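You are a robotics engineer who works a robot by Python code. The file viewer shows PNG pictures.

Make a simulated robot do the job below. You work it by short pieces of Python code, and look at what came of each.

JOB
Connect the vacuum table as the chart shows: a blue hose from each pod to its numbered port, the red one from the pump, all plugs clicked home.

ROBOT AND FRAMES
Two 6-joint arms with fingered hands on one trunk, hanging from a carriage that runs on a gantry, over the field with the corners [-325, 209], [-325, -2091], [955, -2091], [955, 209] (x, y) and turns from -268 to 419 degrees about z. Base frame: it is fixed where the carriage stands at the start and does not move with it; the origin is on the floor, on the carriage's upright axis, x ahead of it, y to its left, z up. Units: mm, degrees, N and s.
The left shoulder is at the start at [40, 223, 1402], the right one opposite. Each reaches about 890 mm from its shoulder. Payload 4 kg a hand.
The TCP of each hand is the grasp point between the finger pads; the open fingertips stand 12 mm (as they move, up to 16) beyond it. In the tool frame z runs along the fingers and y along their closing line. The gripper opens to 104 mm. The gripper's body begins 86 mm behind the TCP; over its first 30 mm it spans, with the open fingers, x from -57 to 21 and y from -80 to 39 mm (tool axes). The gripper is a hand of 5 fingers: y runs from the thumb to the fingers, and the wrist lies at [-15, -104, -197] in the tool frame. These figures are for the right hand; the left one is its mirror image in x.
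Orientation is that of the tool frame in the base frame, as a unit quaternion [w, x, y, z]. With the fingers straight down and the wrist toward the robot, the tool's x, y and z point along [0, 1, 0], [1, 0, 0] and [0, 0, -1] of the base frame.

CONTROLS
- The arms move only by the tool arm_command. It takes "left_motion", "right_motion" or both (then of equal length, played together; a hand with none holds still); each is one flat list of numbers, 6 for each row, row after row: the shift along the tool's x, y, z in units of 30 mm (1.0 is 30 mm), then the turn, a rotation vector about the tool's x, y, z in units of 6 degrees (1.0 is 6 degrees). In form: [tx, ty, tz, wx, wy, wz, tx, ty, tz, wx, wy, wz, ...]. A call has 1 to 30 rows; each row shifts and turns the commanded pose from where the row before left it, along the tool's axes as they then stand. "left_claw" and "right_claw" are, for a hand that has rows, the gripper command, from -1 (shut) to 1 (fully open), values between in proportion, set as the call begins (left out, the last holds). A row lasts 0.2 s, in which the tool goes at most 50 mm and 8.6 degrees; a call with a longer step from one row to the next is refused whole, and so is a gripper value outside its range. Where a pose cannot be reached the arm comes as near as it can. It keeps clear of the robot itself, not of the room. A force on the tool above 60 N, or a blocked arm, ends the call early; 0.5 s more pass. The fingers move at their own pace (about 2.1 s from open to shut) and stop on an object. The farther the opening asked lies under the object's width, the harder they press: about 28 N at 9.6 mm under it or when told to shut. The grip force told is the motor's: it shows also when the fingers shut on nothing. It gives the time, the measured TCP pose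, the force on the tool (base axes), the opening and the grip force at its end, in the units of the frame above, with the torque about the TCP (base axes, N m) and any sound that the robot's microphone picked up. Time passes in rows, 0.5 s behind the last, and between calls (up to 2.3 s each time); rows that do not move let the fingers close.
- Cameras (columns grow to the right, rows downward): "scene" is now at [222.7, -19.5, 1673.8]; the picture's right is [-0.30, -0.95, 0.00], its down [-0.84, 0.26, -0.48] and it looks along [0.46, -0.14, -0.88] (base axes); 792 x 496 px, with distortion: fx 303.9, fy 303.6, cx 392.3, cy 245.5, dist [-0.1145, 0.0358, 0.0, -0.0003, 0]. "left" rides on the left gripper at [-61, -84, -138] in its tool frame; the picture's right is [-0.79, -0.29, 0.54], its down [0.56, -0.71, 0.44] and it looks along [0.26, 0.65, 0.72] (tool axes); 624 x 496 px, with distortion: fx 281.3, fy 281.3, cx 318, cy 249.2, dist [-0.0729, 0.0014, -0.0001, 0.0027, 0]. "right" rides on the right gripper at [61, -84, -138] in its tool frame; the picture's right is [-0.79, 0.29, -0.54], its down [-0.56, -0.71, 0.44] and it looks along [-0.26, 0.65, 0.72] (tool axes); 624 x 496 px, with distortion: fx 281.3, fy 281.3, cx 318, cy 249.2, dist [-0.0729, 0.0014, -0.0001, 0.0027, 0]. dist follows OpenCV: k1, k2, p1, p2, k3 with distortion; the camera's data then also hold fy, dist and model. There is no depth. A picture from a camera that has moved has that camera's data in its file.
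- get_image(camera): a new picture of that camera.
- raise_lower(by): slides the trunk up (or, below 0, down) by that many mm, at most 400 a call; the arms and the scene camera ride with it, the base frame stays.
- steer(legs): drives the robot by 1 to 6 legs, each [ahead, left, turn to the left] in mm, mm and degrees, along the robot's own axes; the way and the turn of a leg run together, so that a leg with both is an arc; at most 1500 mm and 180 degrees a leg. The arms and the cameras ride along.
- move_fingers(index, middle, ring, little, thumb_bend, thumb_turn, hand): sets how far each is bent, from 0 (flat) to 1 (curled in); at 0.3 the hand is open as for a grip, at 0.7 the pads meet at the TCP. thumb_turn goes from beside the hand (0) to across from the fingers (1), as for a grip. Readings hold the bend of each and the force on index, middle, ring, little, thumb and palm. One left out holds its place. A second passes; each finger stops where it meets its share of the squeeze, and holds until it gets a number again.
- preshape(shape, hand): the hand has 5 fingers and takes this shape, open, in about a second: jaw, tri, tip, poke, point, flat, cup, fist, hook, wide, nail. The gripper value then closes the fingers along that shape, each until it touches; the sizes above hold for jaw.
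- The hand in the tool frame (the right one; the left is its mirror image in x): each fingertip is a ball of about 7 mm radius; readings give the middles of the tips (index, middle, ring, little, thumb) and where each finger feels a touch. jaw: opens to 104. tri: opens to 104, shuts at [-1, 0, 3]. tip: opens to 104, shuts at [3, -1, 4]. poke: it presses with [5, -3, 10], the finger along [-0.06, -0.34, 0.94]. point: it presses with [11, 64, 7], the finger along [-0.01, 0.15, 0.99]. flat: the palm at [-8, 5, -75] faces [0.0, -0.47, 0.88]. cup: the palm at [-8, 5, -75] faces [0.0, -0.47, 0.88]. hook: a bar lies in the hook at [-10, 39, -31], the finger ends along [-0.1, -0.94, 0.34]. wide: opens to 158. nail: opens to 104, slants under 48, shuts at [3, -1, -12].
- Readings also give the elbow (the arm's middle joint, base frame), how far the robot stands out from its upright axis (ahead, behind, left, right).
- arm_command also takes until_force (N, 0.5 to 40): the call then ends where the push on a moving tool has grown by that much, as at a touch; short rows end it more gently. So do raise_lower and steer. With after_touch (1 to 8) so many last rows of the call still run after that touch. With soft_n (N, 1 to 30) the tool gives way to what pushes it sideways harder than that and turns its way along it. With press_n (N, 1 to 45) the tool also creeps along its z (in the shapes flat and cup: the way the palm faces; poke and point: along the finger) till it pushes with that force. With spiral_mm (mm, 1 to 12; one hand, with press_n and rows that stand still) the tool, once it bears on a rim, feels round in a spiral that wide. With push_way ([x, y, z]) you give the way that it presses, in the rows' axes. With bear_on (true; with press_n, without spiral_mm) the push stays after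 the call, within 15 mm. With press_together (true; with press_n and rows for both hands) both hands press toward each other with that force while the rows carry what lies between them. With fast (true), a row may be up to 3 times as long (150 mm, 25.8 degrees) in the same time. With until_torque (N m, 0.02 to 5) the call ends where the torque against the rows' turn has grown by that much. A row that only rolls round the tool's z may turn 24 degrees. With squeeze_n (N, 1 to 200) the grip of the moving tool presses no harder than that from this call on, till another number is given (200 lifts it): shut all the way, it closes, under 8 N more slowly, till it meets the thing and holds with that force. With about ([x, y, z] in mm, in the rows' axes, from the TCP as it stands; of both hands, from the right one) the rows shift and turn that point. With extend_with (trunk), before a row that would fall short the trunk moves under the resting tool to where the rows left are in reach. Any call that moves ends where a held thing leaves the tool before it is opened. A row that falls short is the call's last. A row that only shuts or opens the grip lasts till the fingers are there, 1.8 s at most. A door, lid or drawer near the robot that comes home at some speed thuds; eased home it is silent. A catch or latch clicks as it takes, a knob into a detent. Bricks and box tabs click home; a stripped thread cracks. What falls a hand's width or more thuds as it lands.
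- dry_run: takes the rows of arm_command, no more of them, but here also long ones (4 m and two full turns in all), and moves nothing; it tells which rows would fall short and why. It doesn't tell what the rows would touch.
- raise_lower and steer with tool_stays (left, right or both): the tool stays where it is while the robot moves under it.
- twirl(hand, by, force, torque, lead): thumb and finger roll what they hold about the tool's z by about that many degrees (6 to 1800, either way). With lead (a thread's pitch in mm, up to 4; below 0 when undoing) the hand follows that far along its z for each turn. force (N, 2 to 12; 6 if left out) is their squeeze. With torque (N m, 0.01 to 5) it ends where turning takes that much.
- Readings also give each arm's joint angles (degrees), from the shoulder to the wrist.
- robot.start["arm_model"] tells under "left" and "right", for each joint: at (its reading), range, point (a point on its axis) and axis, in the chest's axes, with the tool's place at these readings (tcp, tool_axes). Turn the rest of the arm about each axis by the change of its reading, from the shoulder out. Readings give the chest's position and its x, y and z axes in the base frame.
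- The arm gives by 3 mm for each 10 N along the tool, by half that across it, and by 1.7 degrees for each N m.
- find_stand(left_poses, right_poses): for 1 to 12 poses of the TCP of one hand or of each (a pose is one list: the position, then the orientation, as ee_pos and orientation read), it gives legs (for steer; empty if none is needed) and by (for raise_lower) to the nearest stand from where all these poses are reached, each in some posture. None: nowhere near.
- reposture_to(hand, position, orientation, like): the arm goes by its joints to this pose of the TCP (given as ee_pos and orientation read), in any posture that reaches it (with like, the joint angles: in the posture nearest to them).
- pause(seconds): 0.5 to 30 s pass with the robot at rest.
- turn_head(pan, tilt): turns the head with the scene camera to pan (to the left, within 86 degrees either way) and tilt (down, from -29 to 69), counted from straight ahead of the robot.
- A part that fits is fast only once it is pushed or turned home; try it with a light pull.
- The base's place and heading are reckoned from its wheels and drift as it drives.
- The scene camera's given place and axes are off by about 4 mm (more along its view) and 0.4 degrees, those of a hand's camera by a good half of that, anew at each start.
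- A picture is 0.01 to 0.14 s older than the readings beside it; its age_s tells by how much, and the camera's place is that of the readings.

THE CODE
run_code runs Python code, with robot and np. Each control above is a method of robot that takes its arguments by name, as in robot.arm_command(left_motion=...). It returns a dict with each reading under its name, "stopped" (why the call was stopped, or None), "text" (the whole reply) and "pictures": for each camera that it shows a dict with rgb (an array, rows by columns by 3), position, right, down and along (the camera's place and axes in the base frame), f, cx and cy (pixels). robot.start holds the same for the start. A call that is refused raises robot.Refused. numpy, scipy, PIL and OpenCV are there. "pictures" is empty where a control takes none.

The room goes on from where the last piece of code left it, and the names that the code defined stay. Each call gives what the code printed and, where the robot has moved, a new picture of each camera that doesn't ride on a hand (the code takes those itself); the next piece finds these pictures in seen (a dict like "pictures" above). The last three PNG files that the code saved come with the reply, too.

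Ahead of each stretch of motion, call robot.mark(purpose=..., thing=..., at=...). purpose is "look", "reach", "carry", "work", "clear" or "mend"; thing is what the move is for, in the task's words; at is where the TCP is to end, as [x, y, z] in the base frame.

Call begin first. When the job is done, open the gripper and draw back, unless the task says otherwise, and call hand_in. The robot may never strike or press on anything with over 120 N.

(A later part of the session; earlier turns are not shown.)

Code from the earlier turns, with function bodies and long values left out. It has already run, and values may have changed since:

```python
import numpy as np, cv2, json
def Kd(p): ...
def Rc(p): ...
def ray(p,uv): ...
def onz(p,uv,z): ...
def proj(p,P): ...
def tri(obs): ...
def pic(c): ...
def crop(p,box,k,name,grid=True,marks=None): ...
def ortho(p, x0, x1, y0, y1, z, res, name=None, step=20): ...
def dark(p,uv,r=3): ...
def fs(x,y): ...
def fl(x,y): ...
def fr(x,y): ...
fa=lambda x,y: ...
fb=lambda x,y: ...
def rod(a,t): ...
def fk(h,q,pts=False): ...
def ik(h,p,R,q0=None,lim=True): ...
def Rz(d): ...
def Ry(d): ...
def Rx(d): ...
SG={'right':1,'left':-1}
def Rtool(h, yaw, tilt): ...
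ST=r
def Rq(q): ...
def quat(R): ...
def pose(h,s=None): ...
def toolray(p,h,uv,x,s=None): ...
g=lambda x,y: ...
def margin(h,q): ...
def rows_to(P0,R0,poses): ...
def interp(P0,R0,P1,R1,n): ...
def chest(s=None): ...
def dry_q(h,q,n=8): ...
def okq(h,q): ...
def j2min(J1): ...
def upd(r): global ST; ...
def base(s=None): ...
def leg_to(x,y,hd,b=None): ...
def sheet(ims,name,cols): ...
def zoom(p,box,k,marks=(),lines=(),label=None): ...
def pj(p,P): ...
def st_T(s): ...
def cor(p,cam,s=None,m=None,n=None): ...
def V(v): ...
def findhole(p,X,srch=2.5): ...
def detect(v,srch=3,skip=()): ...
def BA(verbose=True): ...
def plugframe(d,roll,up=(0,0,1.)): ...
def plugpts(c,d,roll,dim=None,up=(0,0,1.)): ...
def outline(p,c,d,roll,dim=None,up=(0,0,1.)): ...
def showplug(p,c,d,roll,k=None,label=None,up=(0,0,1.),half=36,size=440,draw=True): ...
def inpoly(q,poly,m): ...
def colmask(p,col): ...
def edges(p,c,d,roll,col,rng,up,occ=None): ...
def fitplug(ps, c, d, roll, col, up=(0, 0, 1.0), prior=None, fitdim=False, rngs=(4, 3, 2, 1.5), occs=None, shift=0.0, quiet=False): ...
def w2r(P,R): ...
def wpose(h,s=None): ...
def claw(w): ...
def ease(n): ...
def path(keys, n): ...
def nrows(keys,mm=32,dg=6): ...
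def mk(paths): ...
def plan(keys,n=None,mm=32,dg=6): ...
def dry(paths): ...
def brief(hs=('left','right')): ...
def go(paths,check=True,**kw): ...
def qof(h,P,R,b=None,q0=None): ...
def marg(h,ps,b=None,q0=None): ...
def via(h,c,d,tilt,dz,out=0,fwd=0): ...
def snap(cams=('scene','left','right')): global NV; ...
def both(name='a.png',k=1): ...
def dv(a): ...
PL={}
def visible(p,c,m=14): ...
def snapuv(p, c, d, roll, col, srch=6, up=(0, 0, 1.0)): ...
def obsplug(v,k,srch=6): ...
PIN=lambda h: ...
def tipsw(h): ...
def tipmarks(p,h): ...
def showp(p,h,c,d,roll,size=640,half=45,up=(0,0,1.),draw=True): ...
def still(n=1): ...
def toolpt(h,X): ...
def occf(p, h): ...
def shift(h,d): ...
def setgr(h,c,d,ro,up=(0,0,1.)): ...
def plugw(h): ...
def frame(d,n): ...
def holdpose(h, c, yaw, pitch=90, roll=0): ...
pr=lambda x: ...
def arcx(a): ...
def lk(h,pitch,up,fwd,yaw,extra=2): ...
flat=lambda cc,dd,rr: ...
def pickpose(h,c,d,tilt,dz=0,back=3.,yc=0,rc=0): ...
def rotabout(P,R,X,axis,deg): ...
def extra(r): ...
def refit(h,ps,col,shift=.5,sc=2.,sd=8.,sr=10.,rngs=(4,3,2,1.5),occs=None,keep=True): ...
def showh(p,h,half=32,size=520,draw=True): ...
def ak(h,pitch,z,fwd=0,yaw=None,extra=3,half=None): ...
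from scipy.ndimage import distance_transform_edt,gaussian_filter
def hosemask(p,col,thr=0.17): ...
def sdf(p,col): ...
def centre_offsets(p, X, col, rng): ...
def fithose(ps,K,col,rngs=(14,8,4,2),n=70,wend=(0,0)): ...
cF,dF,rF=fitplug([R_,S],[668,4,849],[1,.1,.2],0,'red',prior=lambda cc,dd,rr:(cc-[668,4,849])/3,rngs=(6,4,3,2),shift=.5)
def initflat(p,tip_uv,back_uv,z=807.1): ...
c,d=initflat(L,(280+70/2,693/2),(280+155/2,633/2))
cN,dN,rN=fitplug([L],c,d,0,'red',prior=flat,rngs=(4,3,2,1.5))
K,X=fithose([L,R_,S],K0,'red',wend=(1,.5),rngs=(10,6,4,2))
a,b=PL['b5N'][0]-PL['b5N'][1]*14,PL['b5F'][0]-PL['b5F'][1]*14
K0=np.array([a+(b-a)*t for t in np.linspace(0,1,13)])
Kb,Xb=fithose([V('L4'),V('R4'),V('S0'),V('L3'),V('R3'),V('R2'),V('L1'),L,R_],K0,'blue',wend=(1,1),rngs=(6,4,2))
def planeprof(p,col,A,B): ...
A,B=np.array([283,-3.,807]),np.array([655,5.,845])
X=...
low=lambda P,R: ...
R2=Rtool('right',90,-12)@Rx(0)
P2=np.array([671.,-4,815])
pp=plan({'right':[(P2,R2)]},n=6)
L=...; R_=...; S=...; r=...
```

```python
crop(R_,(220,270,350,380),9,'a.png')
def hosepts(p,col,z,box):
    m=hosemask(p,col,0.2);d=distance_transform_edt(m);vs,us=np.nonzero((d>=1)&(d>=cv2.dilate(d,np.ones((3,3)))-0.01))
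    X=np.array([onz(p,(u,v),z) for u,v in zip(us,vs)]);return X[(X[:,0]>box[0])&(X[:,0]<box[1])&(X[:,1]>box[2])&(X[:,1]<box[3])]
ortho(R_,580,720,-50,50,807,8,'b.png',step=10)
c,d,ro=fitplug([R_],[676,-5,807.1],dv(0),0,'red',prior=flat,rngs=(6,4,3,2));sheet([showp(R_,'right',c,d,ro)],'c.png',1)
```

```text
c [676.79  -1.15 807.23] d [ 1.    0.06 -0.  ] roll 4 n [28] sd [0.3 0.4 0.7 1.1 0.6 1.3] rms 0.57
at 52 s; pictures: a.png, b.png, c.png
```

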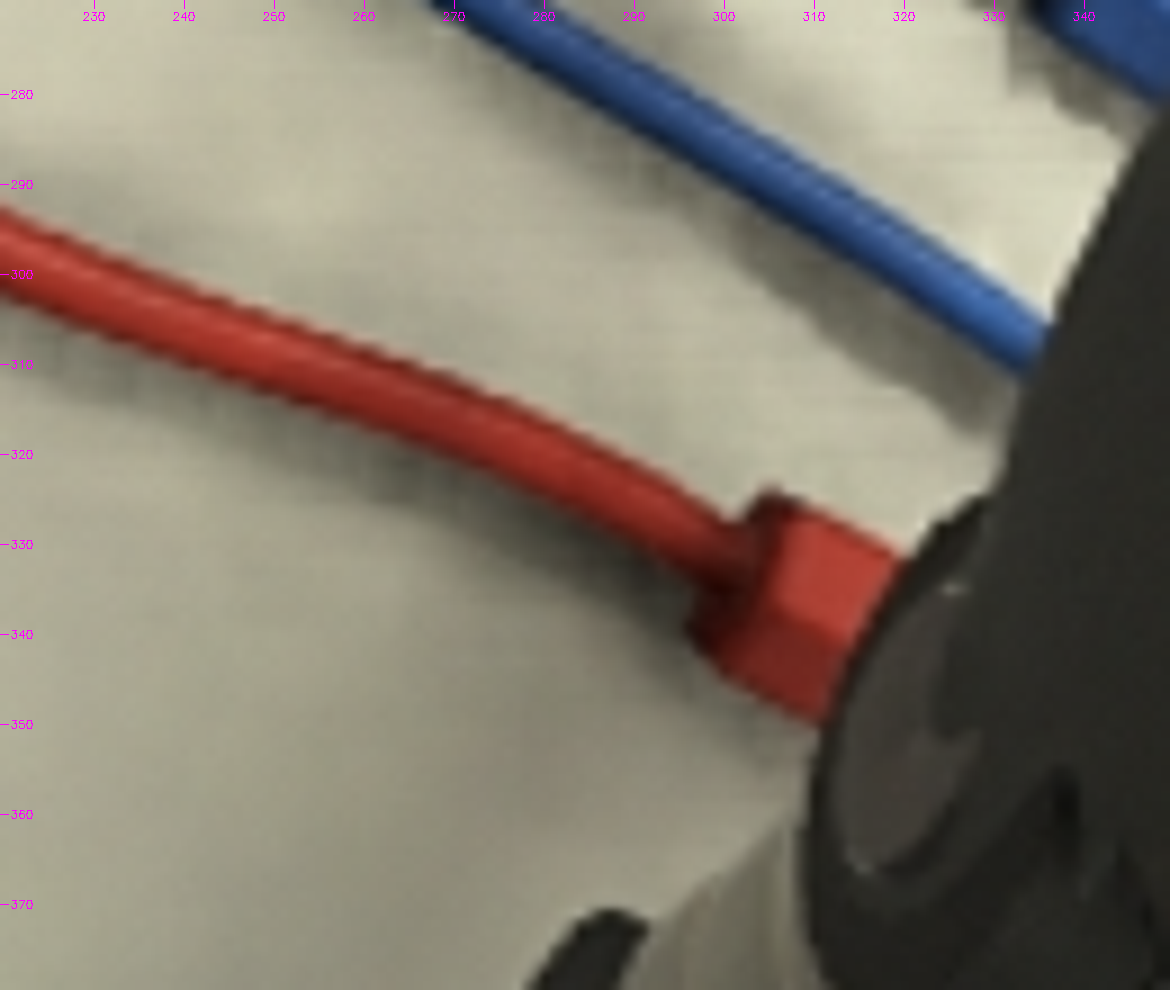

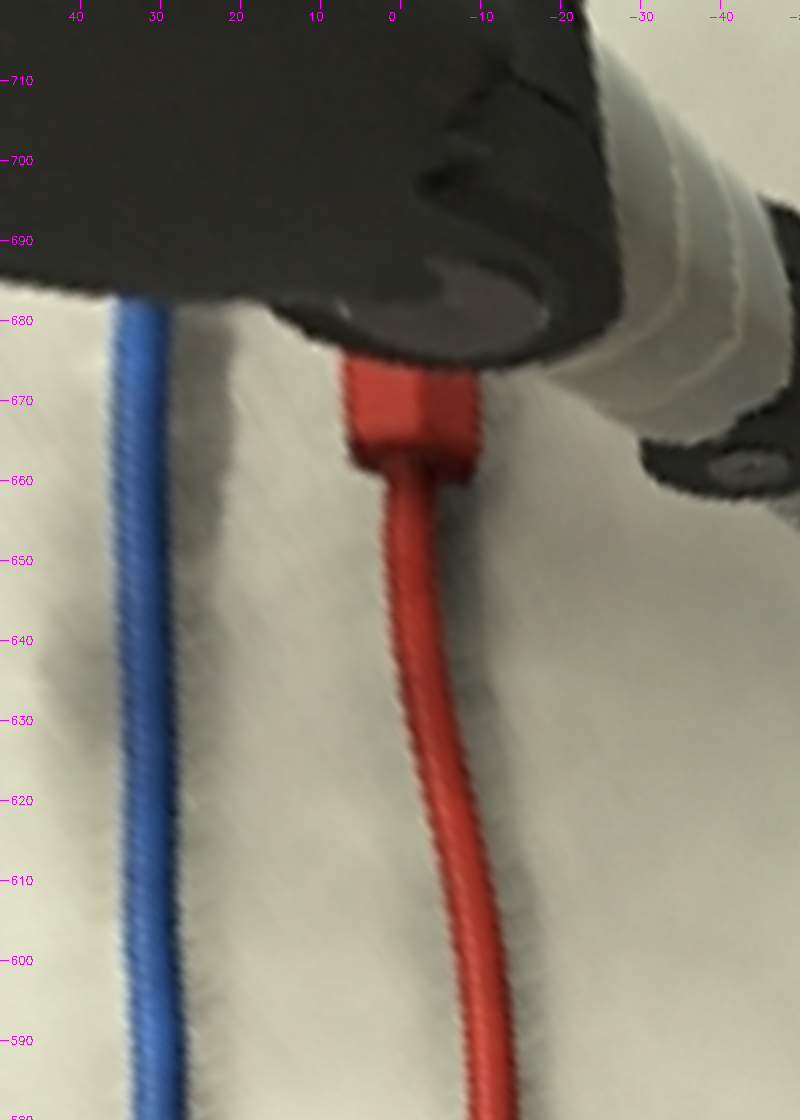

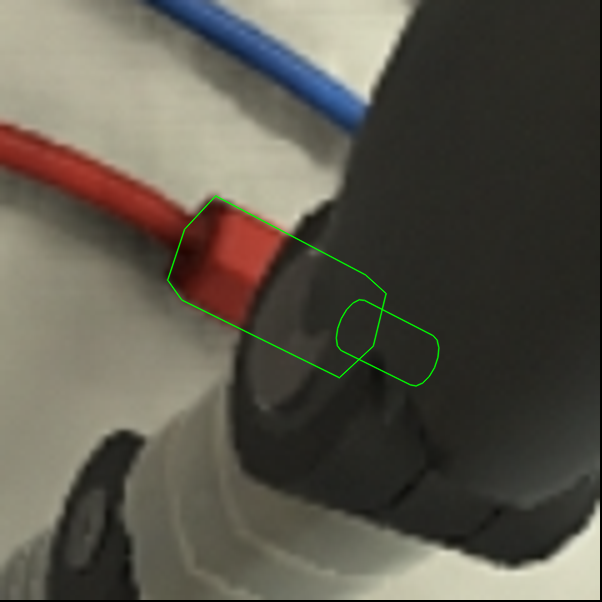

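```python
def hosepose(X,yaw,dz):
    R=Rz(yaw)@Ry(-1)@Rtool('right',0,-3);P=np.array([X[0],X[1],0.])-R@np.array([0,-.5,4]);P[2]=812.2+dz;return P,R
robot.mark(purpose='reach',thing='red hose',at=[635.6,-3,812])
X=[635.6,-3.2]
pp=plan({'right':[hosepose(X,97,20),hosepose(X,97,2)]},n=8)
r=upd(robot.arm_command(right_motion=still(1),right_claw=claw(19),squeeze_n=200)) if False else None
# narrow the fingers during the upper part of the way, so they are narrow before they are level with the next hose
p1=plan({'right':[hosepose(X,97,20)]},n=7)
r=go(p1,right_claw=claw(19),squeeze_n=12)
print(ST['right_fingertips'])
if ST['right_gripper_width']<30:
    r=go(plan({'right':[hosepose(X,97,2)]},n=3))
    r=upd(robot.arm_command(right_motion=still(3),press_n=3));brief(['right']);print(ST.get('right_touch'))
S,L,R_=snap();sheet([zoom(R_,(235,235,385,375),6)],'a.png',1)
```

```text
right err [-0.1  0.3 -0.4] 0.3 deg
>> right joints allow a turn about the tool's z of: [70.0, -60.0]
right P [635.2  -2.5 831.8] F [-0.5, 0.7, 0.1] w 20.1 g 0.0 tips [7.0, 14.0, 2.8] [0.0, -14.9, 2.0] ff [0.0, 0.0, 0.0, 0.1, 0.1, 0.1] q [34.3, -12.8, 0.0, 60.8, -13.8, -57.5, 0.5]
[[7.0, 14.0, 2.8], [-10.0, 15.2, 3.2], [-25.5, -7.0, -55.5], [-42.2, -10.2, -61.6], [0.0, -14.9, 2.0]]
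right err [-0.8 -0.3  0.3] 0.3 deg
>> right joints allow a turn about the tool's z of: [60.0, -60.0]
right P [634.5  -3.1 814.5] F [0.0, -0.6, 0.3] w 18.2 g 0.1 tips [7.9, 16.7, 4.5] [0.4, -16.7, 2.8] ff [0.1, 0.0, 0.0, 0.0, 0.0, 0.0] q [34.3, -12.5, 0.0, 57.7, -13.9, -54.5, 1.2]
right P [635.   -1.9 812.4] F [-0.8, -0.7, 4.0] w 19.0 g 0.0 tips [7.9, 16.7, 4.5] [0.5, -18.1, 2.4] ff [0.0, 0.1, 0.0, 0.1, 3.9, 0.0] q [34.3, -12.4, 0.0, 57.2, -13.9, -54.1, 1.3]
[None, None, None, None, [3.9, -21.6, 12.0]]
at 57 s; pictures: scene, a.png
```

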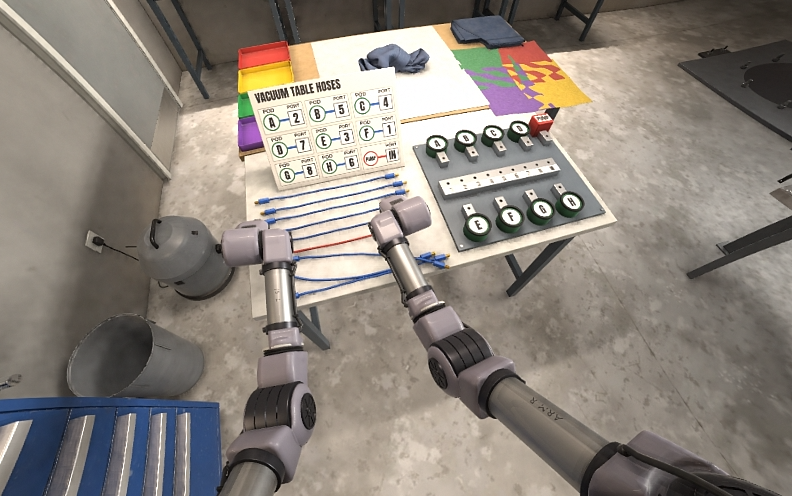

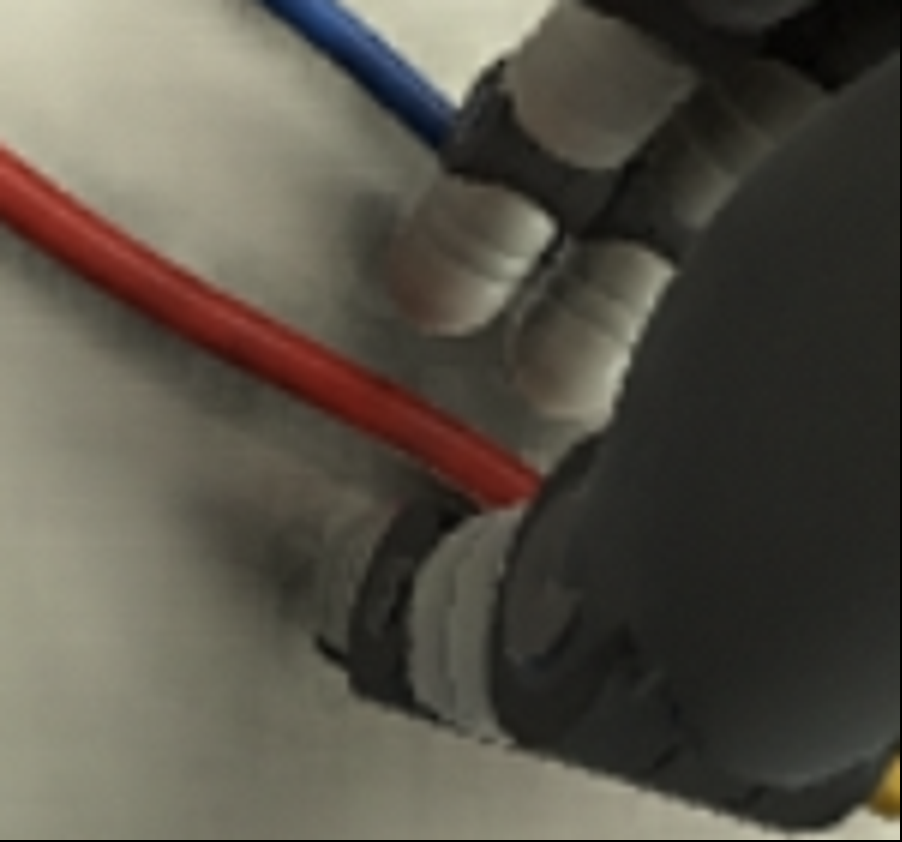

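```python
r=upd(robot.arm_command(right_motion=still(6),right_claw=-1,squeeze_n=12));brief(['right']);print(extra(r),ST.get('right_touch'),ST['right_fingertips'])
S,L,R_=snap();sheet([zoom(R_,(235,235,385,375),6)],'a.png',1)
```

```text
right P [634.1  -2.6 814.9] F [0.0, -0.8, 5.4] w 0.0 g 12.4 tips [5.7, 3.4, 3.5] [-1.3, -11.6, 4.6] ff [0.1, 0.0, 0.2, 0.0, 4.8, 0.0] q [34.4, -12.4, 0.0, 57.2, -13.9, -54.2, 1.3]
[] [None, None, None, None, [1.7, -17.4, 13.7]] [[5.7, 3.4, 3.5], [-10.5, 3.0, 4.4], [-25.9, -6.1, -64.6], [-41.9, -9.0, -68.8], [-1.3, -11.6, 4.6]]
at 62 s; pictures: scene, a.png
```

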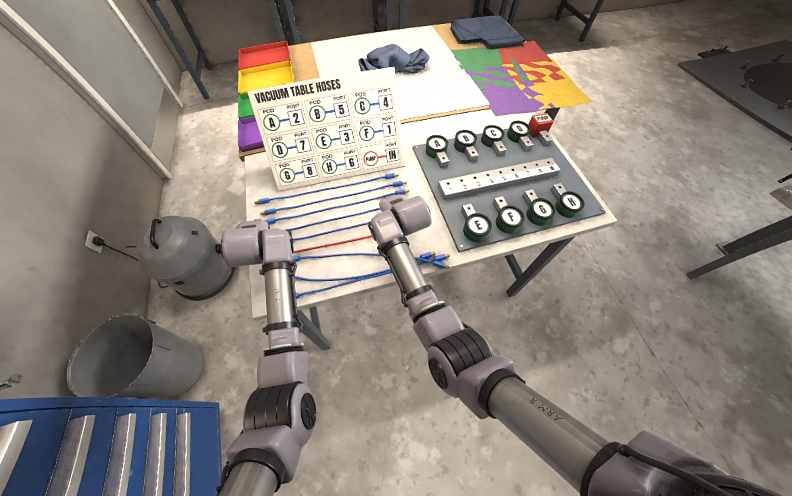

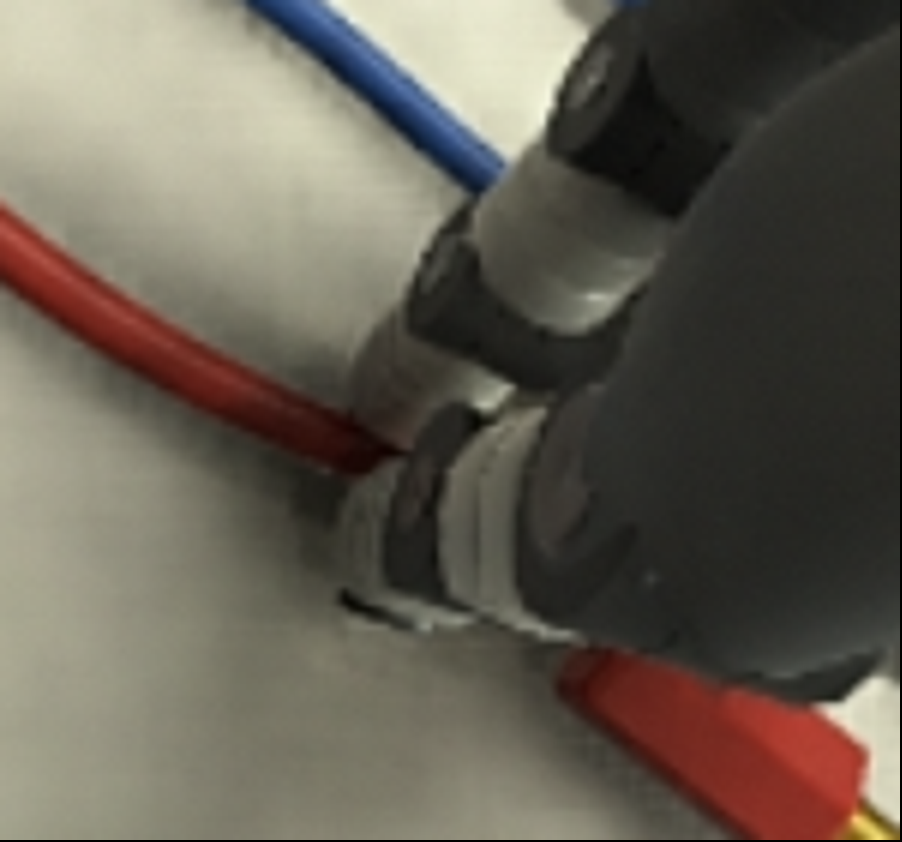

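```python
robot.mark(purpose='mend',thing='red hose',at=[635,-4,813])
r=upd(robot.arm_command(right_motion=[0,0,-1.4/30,0,0,0]+still(2),right_claw=claw(19)));brief(['right']);print(extra(r),ST.get('right_touch'),ST['right_fingertips'],ST.get('right_mean force'))
S,L,R_=snap();sheet([zoom(R_,(235,235,415,405),5)],'a.png',1)
ortho(R_,580,720,-50,50,807,8,'b.png',step=10)
```

```text
right P [633.7  -3.7 813.1] F [0.2, -0.5, 0.3] w 21.4 g 0.2 tips [6.6, 18.1, 4.6] [0.4, -17.2, 2.3] ff [0.1, 0.1, 0.1, 0.0, 0.7, 0.1] q [34.2, -12.4, 0.0, 57.5, -13.9, -54.2, 1.2]
[] [None, None, None, None, [3.5, -20.5, 11.7]] [[6.6, 18.1, 4.6], [-10.0, 17.3, 3.3], [-25.7, -6.4, -53.9], [-41.9, -9.3, -61.6], [0.4, -17.2, 2.3]] [0.21, 0.05, 0.7]
at 63 s; pictures: scene, a.png, b.png
```

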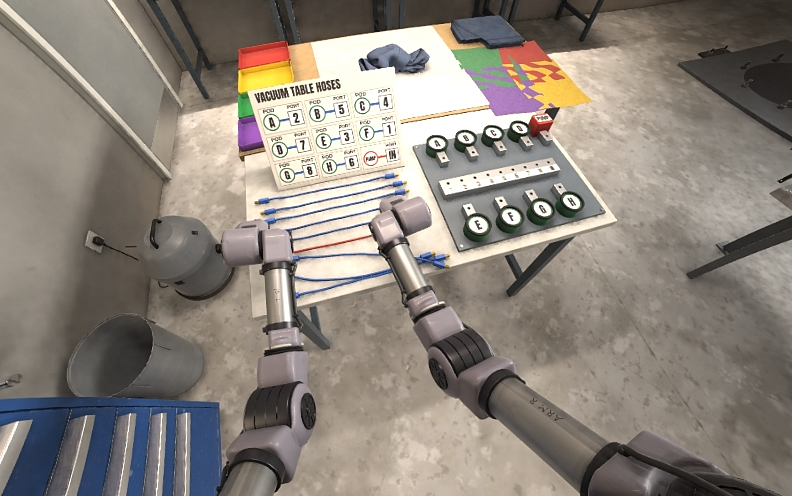

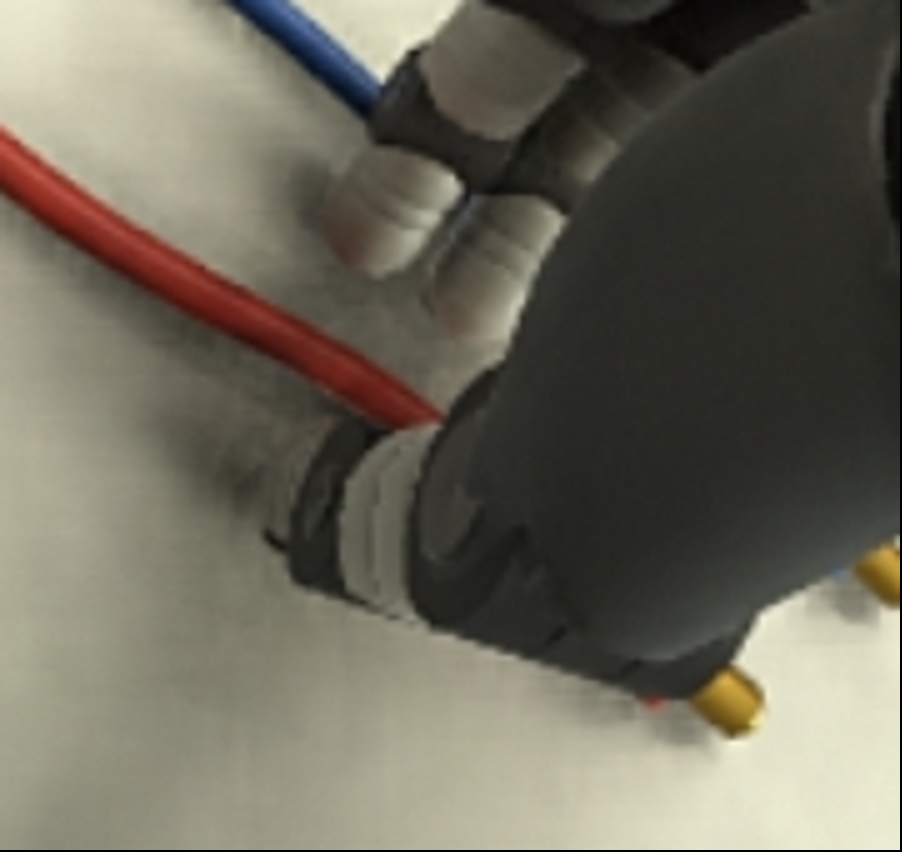

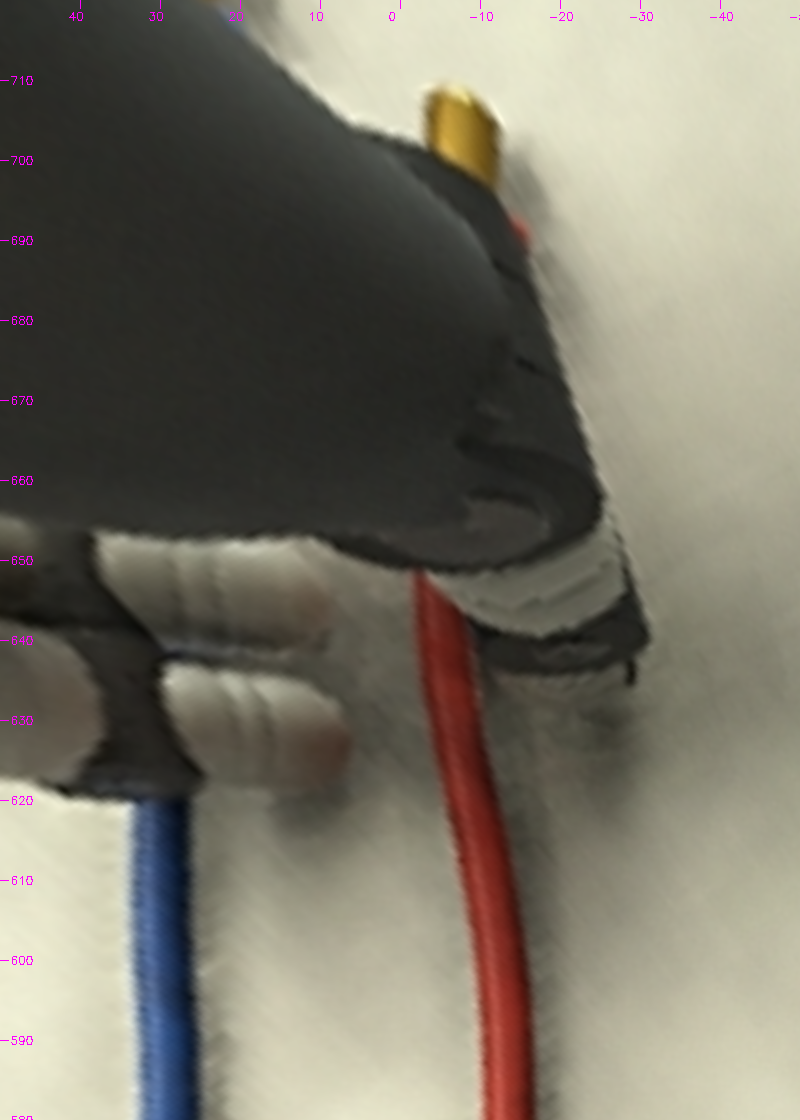

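```python
r=upd(robot.arm_command(right_motion=[0,-1.0/30,-0.6/30,0,0,0]))
r=upd(robot.arm_command(right_motion=still(3),right_claw=-1,squeeze_n=12));brief(['right']);print(extra(r),ST.get('right_touch'),ST['right_fingertips'],ST['time_s'])
S,L,R_=snap();sheet([zoom(R_,(235,235,415,405),5)],'a.png',1)
```

```text
right P [634.5  -3.4 812.5] F [-0.7, -1.1, 3.4] w 0.1 g 11.6 tips [5.4, 5.0, 5.6] [-0.4, -10.9, 4.5] ff [0.0, 0.0, 0.0, 0.0, 1.9, 0.0] q [34.0, -12.5, 0.0, 57.9, -13.9, -54.5, 1.2]
[] [None, None, None, None, [3.4, -14.9, 12.9]] [[5.4, 5.0, 5.6], [-9.7, 4.8, 4.3], [-26.3, -7.0, -55.9], [-41.6, -10.1, -62.6], [-0.4, -10.9, 4.5]] 67.3
at 68 s; pictures: scene, a.png
```

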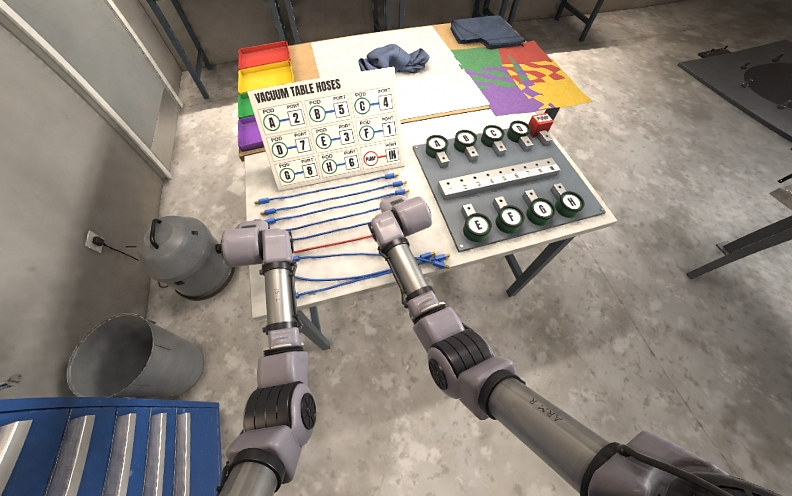

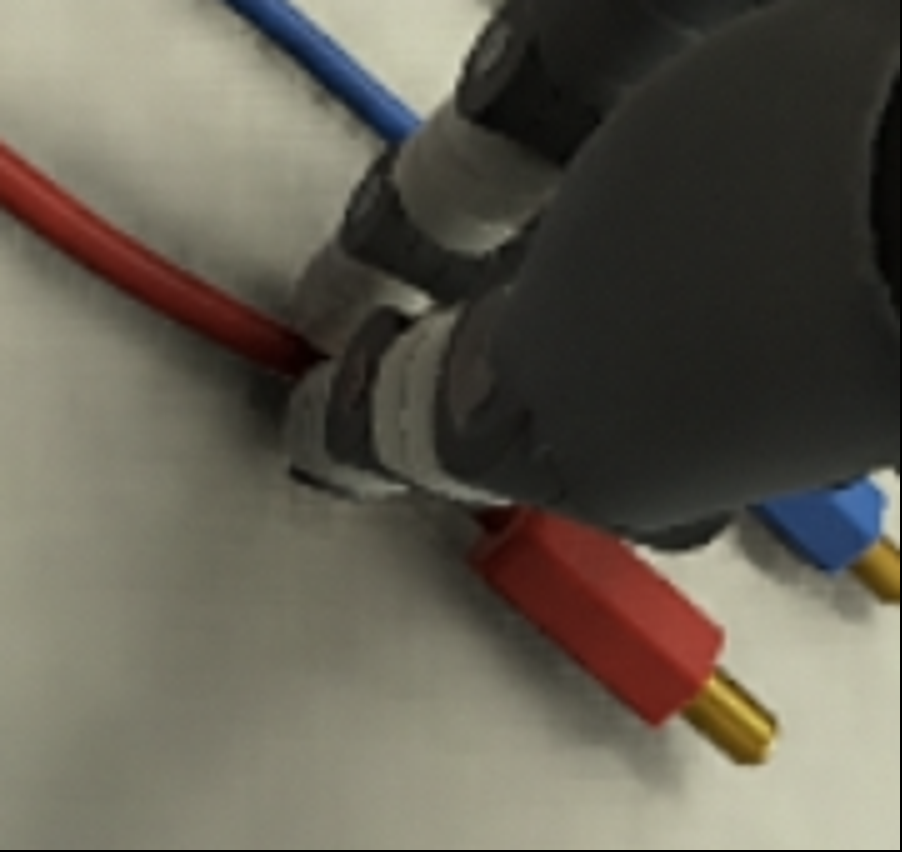

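```python
c,d=initflat(R_,(235+765/5,235+750/5),(235+500/5,235+535/5));print(c,d)
c,d,ro=fitplug([R_],c,d,0,'red',prior=flat,rngs=(4,3,2,1.5));PL['rF'][:3]=c,d,ro
sheet([showp(R_,'right',c,d,ro)],'c.png',1)
def flatpose(h,c,d,dz,roll=0):
    yaw=np.degrees(np.arctan2(d[1],d[0]))+SG[h]*90
    R=Rz(yaw)@Ry(-roll)@Rtool(h,0,0);P=np.array([c[0],c[1],0.])-R@np.array([-SG[h]*1.5,-.5,4]);P[2]=812.2+dz;return P,R
```

```text
[676.5   -9.44 807.1 ] [ 1. -0.  0.]
c [681.11  -8.19 807.29] d [ 1.   -0.04  0.  ] roll -4 n [78] sd [0.7 0.4 0.7 0.4 0.6 1. ] rms 0.63
at 68 s; pictures: c.png
```

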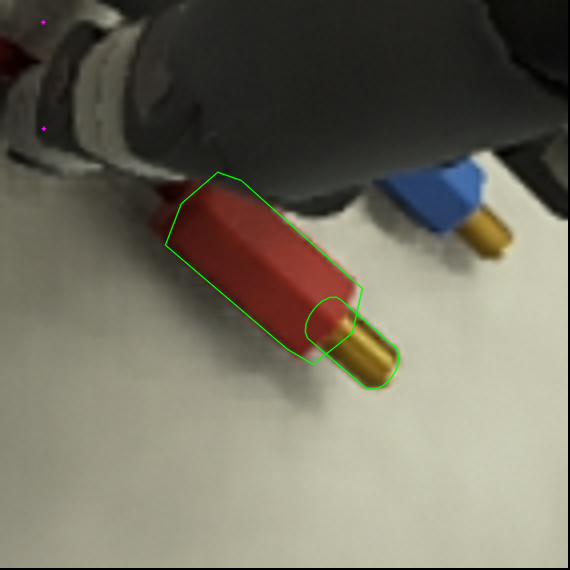

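```python
c=np.array([679.8,-8.5,807.1]);d=dv(-1)
robot.mark(purpose='reach',thing='red hose plug',at=[678,-8,812])
r=go(plan({'right':[shift('right',[6,-1,4]),flatpose('right',c,d,4,-1),flatpose('right',c,d,1.5,-1)]},n=7),right_claw=claw(25),until_force=5)
if r and not r['stopped']:
    r=upd(robot.arm_command(right_motion=[0,0,1./30,0,0,0]*4+[0,0,-.6/30,0,0,0],until_force=1.2,after_touch=1));brief(['right']);print(extra(r),ST.get('right_touch'))
S,L,R_=snap();sheet([zoom(R_,(235,235,415,405),5)],'a.png',1)
```

```text
right err [-0.7  0.3  2.6] 0.6 deg
>> right joints allow a turn about the tool's z of: [60.0, -60.0]
right P [677.6  -7.6 816.3] F [-0.7, -0.2, 3.1] w 26.0 g 0.1 tips [6.6, 19.3, 3.9] [-0.2, -21.1, 3.2] ff [0.0, 3.7, 0.0, 0.1, 0.0, 0.0] q [33.8, -8.5, 0.0, 60.2, -11.6, -58.4, 7.1]
right P [679.1  -8.4 818. ] F [-0.2, 0.0, 1.0] w 25.5 g 0.1 tips [6.6, 19.3, 3.9] [-0.2, -21.1, 3.2] ff [0.1, 0.7, 0.0, 0.0, 0.0, 0.0] q [33.5, -8.5, 0.0, 60.8, -11.6, -58.5, 7.0]
['a touch in row 2; it went on from row 5'] [None, [-9.8, 36.1, 2.3], None, None, None]
at 72 s; pictures: scene, a.png
```

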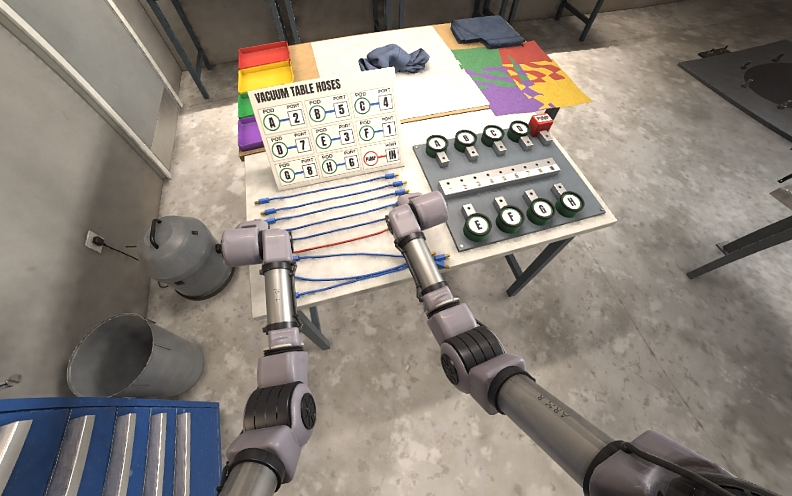

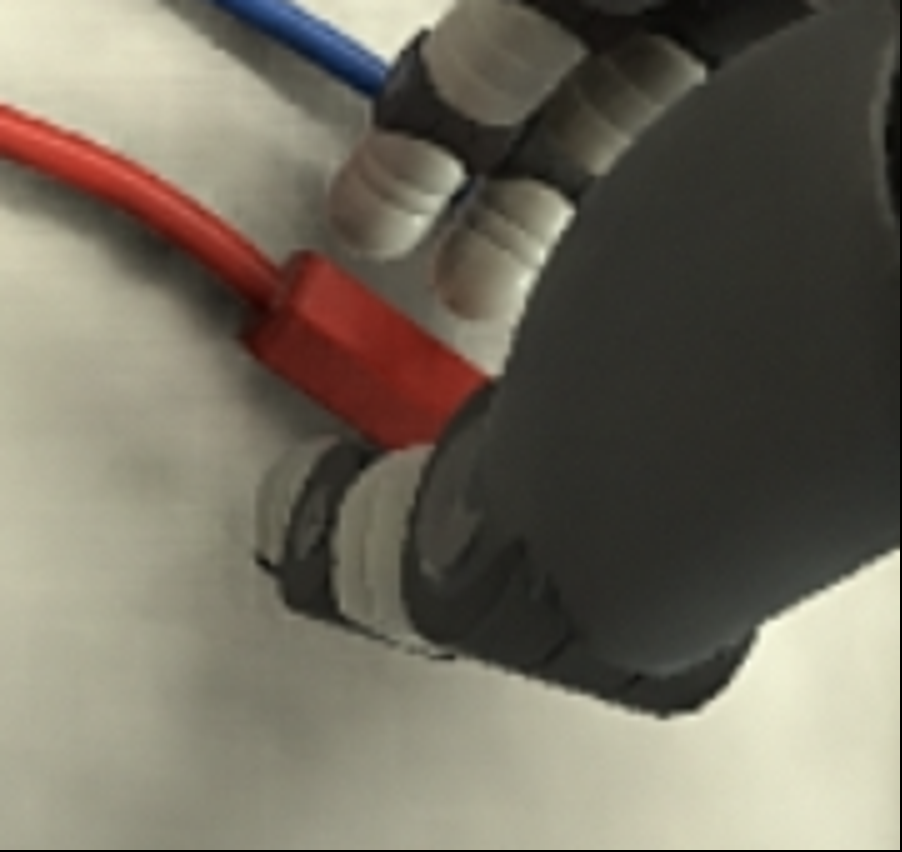

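```python
r=go(plan({'right':[shift('right',[-1,-4,.3]),shift('right',[-1.5,-11,-1.5])]},n=4),until_force=5)
r=upd(robot.arm_command(right_motion=[0,0,1./30,0,0,0]*7+[0,0,-.6/30,0,0,0],until_force=1.2,after_touch=1));brief(['right']);print(extra(r),ST.get('right_touch'))
S,L,R_=snap();sheet([zoom(R_,(235,235,415,405),5)],'a.png',1)
```

```text
right err [ 0.1  0.7 -1.3] 0.2 deg
>> right joints allow a turn about the tool's z of: [70.0, -70.0]
right P [677.7 -18.7 815.2] F [1.2, 0.4, 0.1] w 25.7 g 0.1 tips [6.6, 19.3, 3.9] [-0.2, -21.1, 3.2] ff [0.1, 0.0, 0.0, 0.0, 0.0, 0.0] q [31.4, -8.9, 0.0, 64.1, -11.9, -59.7, 6.6]
right P [676.8 -19.2 812.9] F [-0.1, -0.3, -0.2] w 25.6 g 0.0 tips [6.6, 19.3, 3.9] [-0.2, -21.1, 3.2] ff [0.3, 0.1, 0.0, 0.0, 0.0, 0.0] q [31.2, -9.0, 0.0, 64.0, -12.0, -59.4, 6.7]
['a touch in row 6; it went on from row 8'] None
at 78 s; pictures: scene, a.png
```

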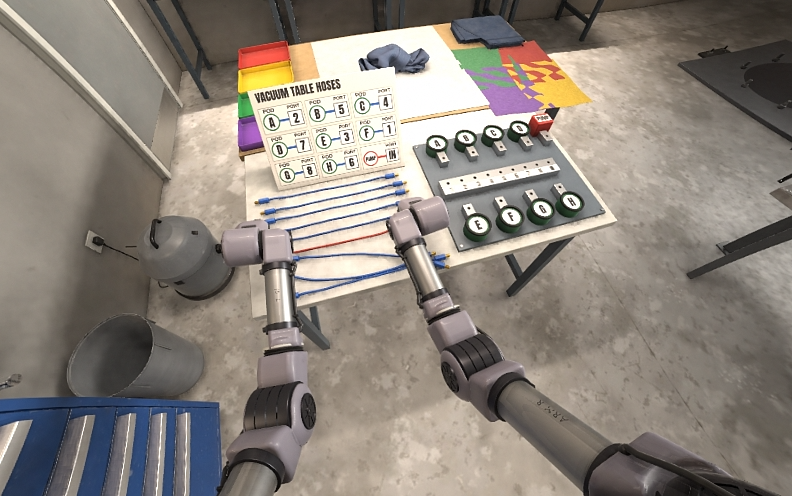

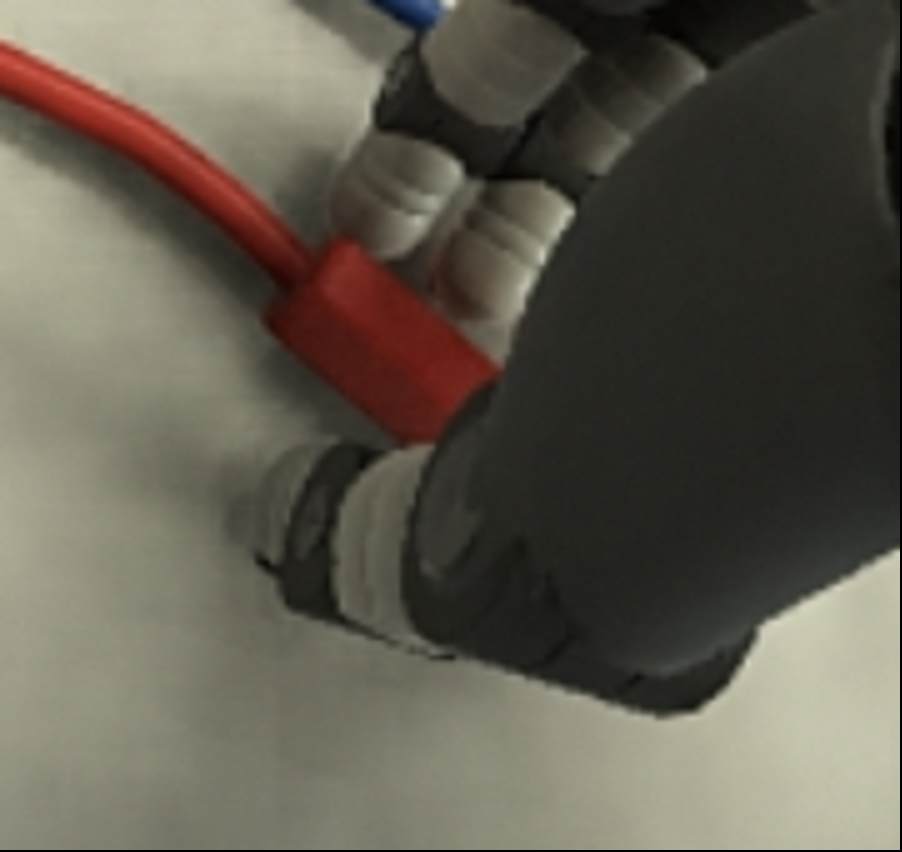

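```python
c,d=initflat(R_,(235+480/5,235+420/5),(235+303/5,235+278/5));print(c,d)
c,d,ro=fitplug([R_],c,dv(-6),0,'red',prior=flat,rngs=(3,2,1.5),occs=None)
print(toolpt('right',c),toolpt('right',c-d*14.2),wpose('right')[1].T@d)
sheet([showp(R_,'right',c,d,ro)],'c.png',1)
```

```text
[680.84 -15.52 807.1 ] [ 0.99 -0.13  0.  ]
c [681.15 -16.59 807.38] d [ 0.99 -0.17 -0.  ] roll -4 n [54] sd [0.3 0.4 0.7 0.5 0.6 0.9] rms 0.48 
[-4.31  2.76  5.51] [9.72 4.99 5.38] [-0.99 -0.16  0.01]
at 78 s; pictures: c.png
```

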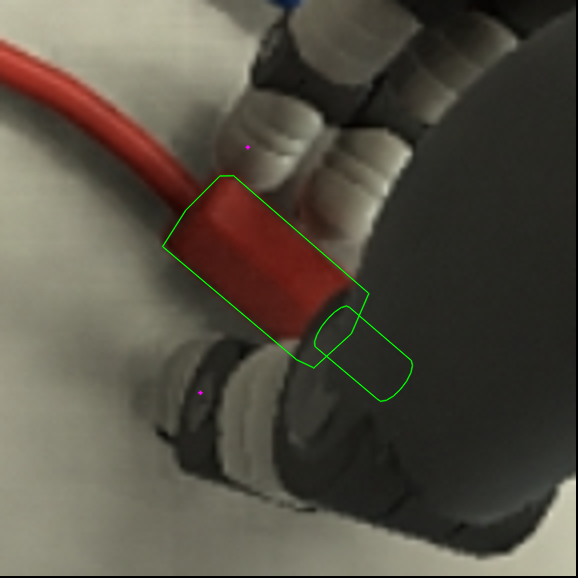

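```python
r=upd(robot.arm_command(right_motion=[-2/30,0,0,0,0,0]+still(1),right_claw=-1,squeeze_n=10));brief(['right']);print(extra(r),ST.get('right_touch'),ST['right_fingertips'],ST['time_s'])
S,L,R_=snap();sheet([zoom(R_,(235,235,415,405),5)],'a.png',1)
```

```text
right P [680.1 -19.6 814.4] F [-0.3, 1.4, 0.3] w 12.1 g 0.0 tips [7.1, 13.6, 4.6] [-0.1, -16.7, 2.1] ff [0.6, 0.4, 0.0, 0.0, 0.6, 0.1] q [31.3, -8.7, 0.0, 64.0, -11.7, -59.5, 6.5]
[] [[8.1, 8.2, 5.7], [-9.0, 6.2, 6.0], None, None, [-1.4, -11.0, 6.6]] [[7.1, 13.6, 4.6], [-9.9, 12.0, 4.0], [-25.7, -6.9, -54.6], [-42.2, -10.0, -63.0], [-0.1, -16.7, 2.1]] 80.9
at 81 s; pictures: scene, a.png
```

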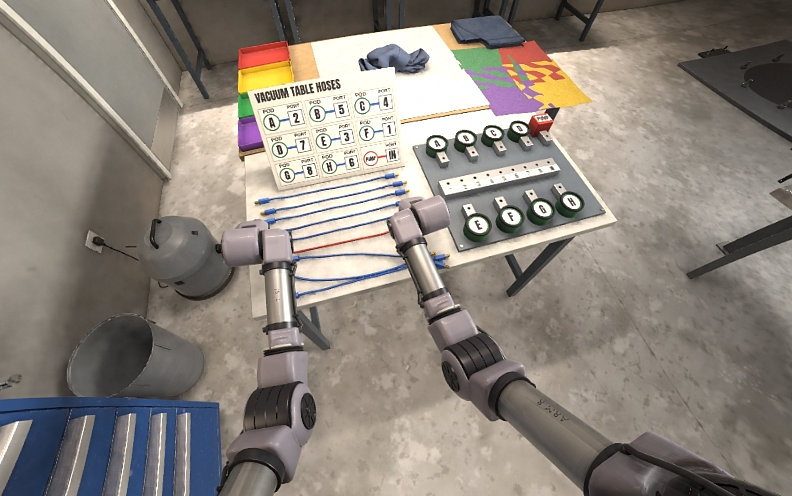

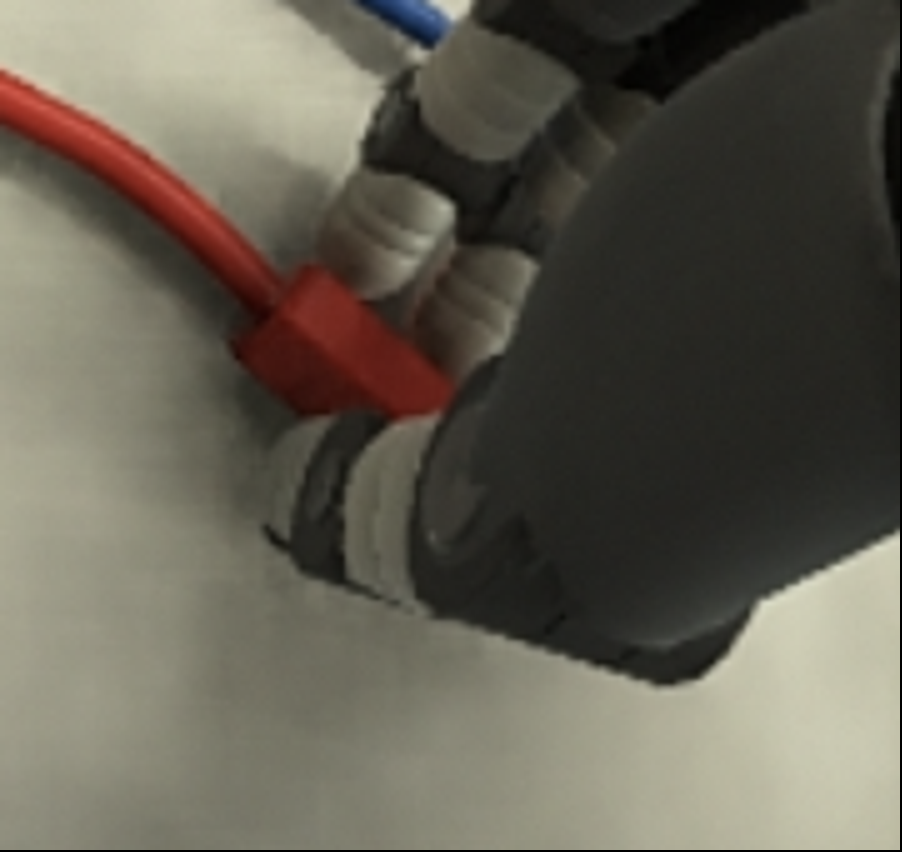

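```python
r=upd(robot.arm_command(right_motion=still(4)));brief(['right']);print(extra(r),ST.get('right_touch'),ST['right_fingertips'],ST['time_s'])
S,L,R_=snap();sheet([zoom(R_,(235,235,415,405),5)],'a.png',1)
```

```text
right P [680.2 -19.6 814.7] F [-0.2, 0.3, 1.6] w 10.9 g 5.1 tips [7.2, 11.8, 4.2] [-0.1, -14.6, 2.5] ff [2.7, 2.5, 0.0, 0.0, 4.5, 0.0] q [31.3, -8.7, 0.0, 64.0, -11.7, -59.5, 6.5]
[] [[6.5, 8.0, 6.2], [-8.9, 5.1, 7.9], None, None, [-1.4, -9.9, 5.9]] [[7.2, 11.8, 4.2], [-10.0, 9.4, 4.1], [-27.4, -6.0, -61.4], [-41.9, -9.0, -66.5], [-0.1, -14.6, 2.5]] 84.0
at 84 s; pictures: scene, a.png
```

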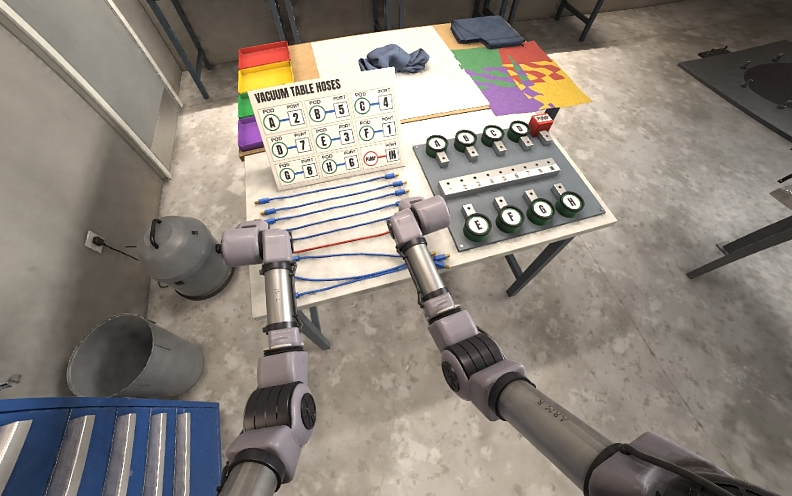

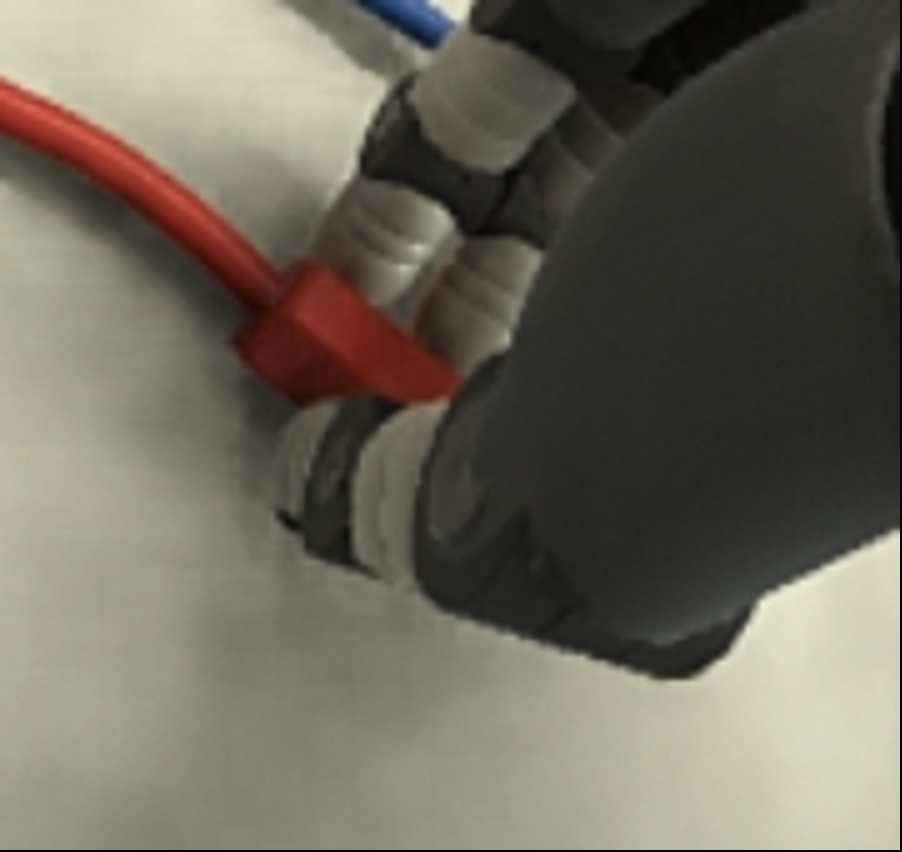

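```python
robot.mark(purpose='mend',thing='red hose plug',at=[680,-20,840])
r=upd(robot.arm_command(right_motion=still(1),right_claw=claw(22)))
r=go(plan({'right':[shift('right',[0,-1,26])]},n=3))
r=upd(robot.preshape(shape='nail',hand='right'));print(ST['right_fingertips'],ST['right_bend'])
r=upd(robot.arm_command(right_motion=still(1),right_claw=claw(26),squeeze_n=200));print(ST['right_fingertips'],ST['right_bend'],ST['right_gripper_width'])
S,L,R_=snap();sheet([zoom(R_,(235,205,415,405),5)],'a.png',1)
```

```text
right err [0.3 0.1 1.2] 0.2 deg
>> right joints allow a turn about the tool's z of: [80.0, -70.0]
right P [679.6 -20.4 840.3] F [0.4, 0.8, 0.7] w 21.4 g 0.0 tips [6.4, 19.5, 4.4] [-0.3, -19.6, 3.3] ff [0.0, 0.0, 0.1, 0.0, 0.0, 0.0] q [31.3, -9.1, 0.0, 68.7, -11.7, -64.2, 5.7]
[[11.4, 55.3, 3.3], [-9.9, -4.1, -45.0], [-25.8, -7.7, -54.8], [-41.7, -10.7, -62.3], [-0.2, -58.8, 1.4]] [0.32, 0.92, 0.95, 0.96, 0.3, 0.98]
[[8.0, 19.5, -11.9], [-9.6, -3.1, -47.0], [-25.8, -7.7, -54.8], [-41.5, -10.3, -60.9], [1.7, -22.2, -12.3]] [0.71, 0.93, 0.95, 0.96, 0.5, 1.0] 27.0
at 90 s; pictures: scene, a.png
```

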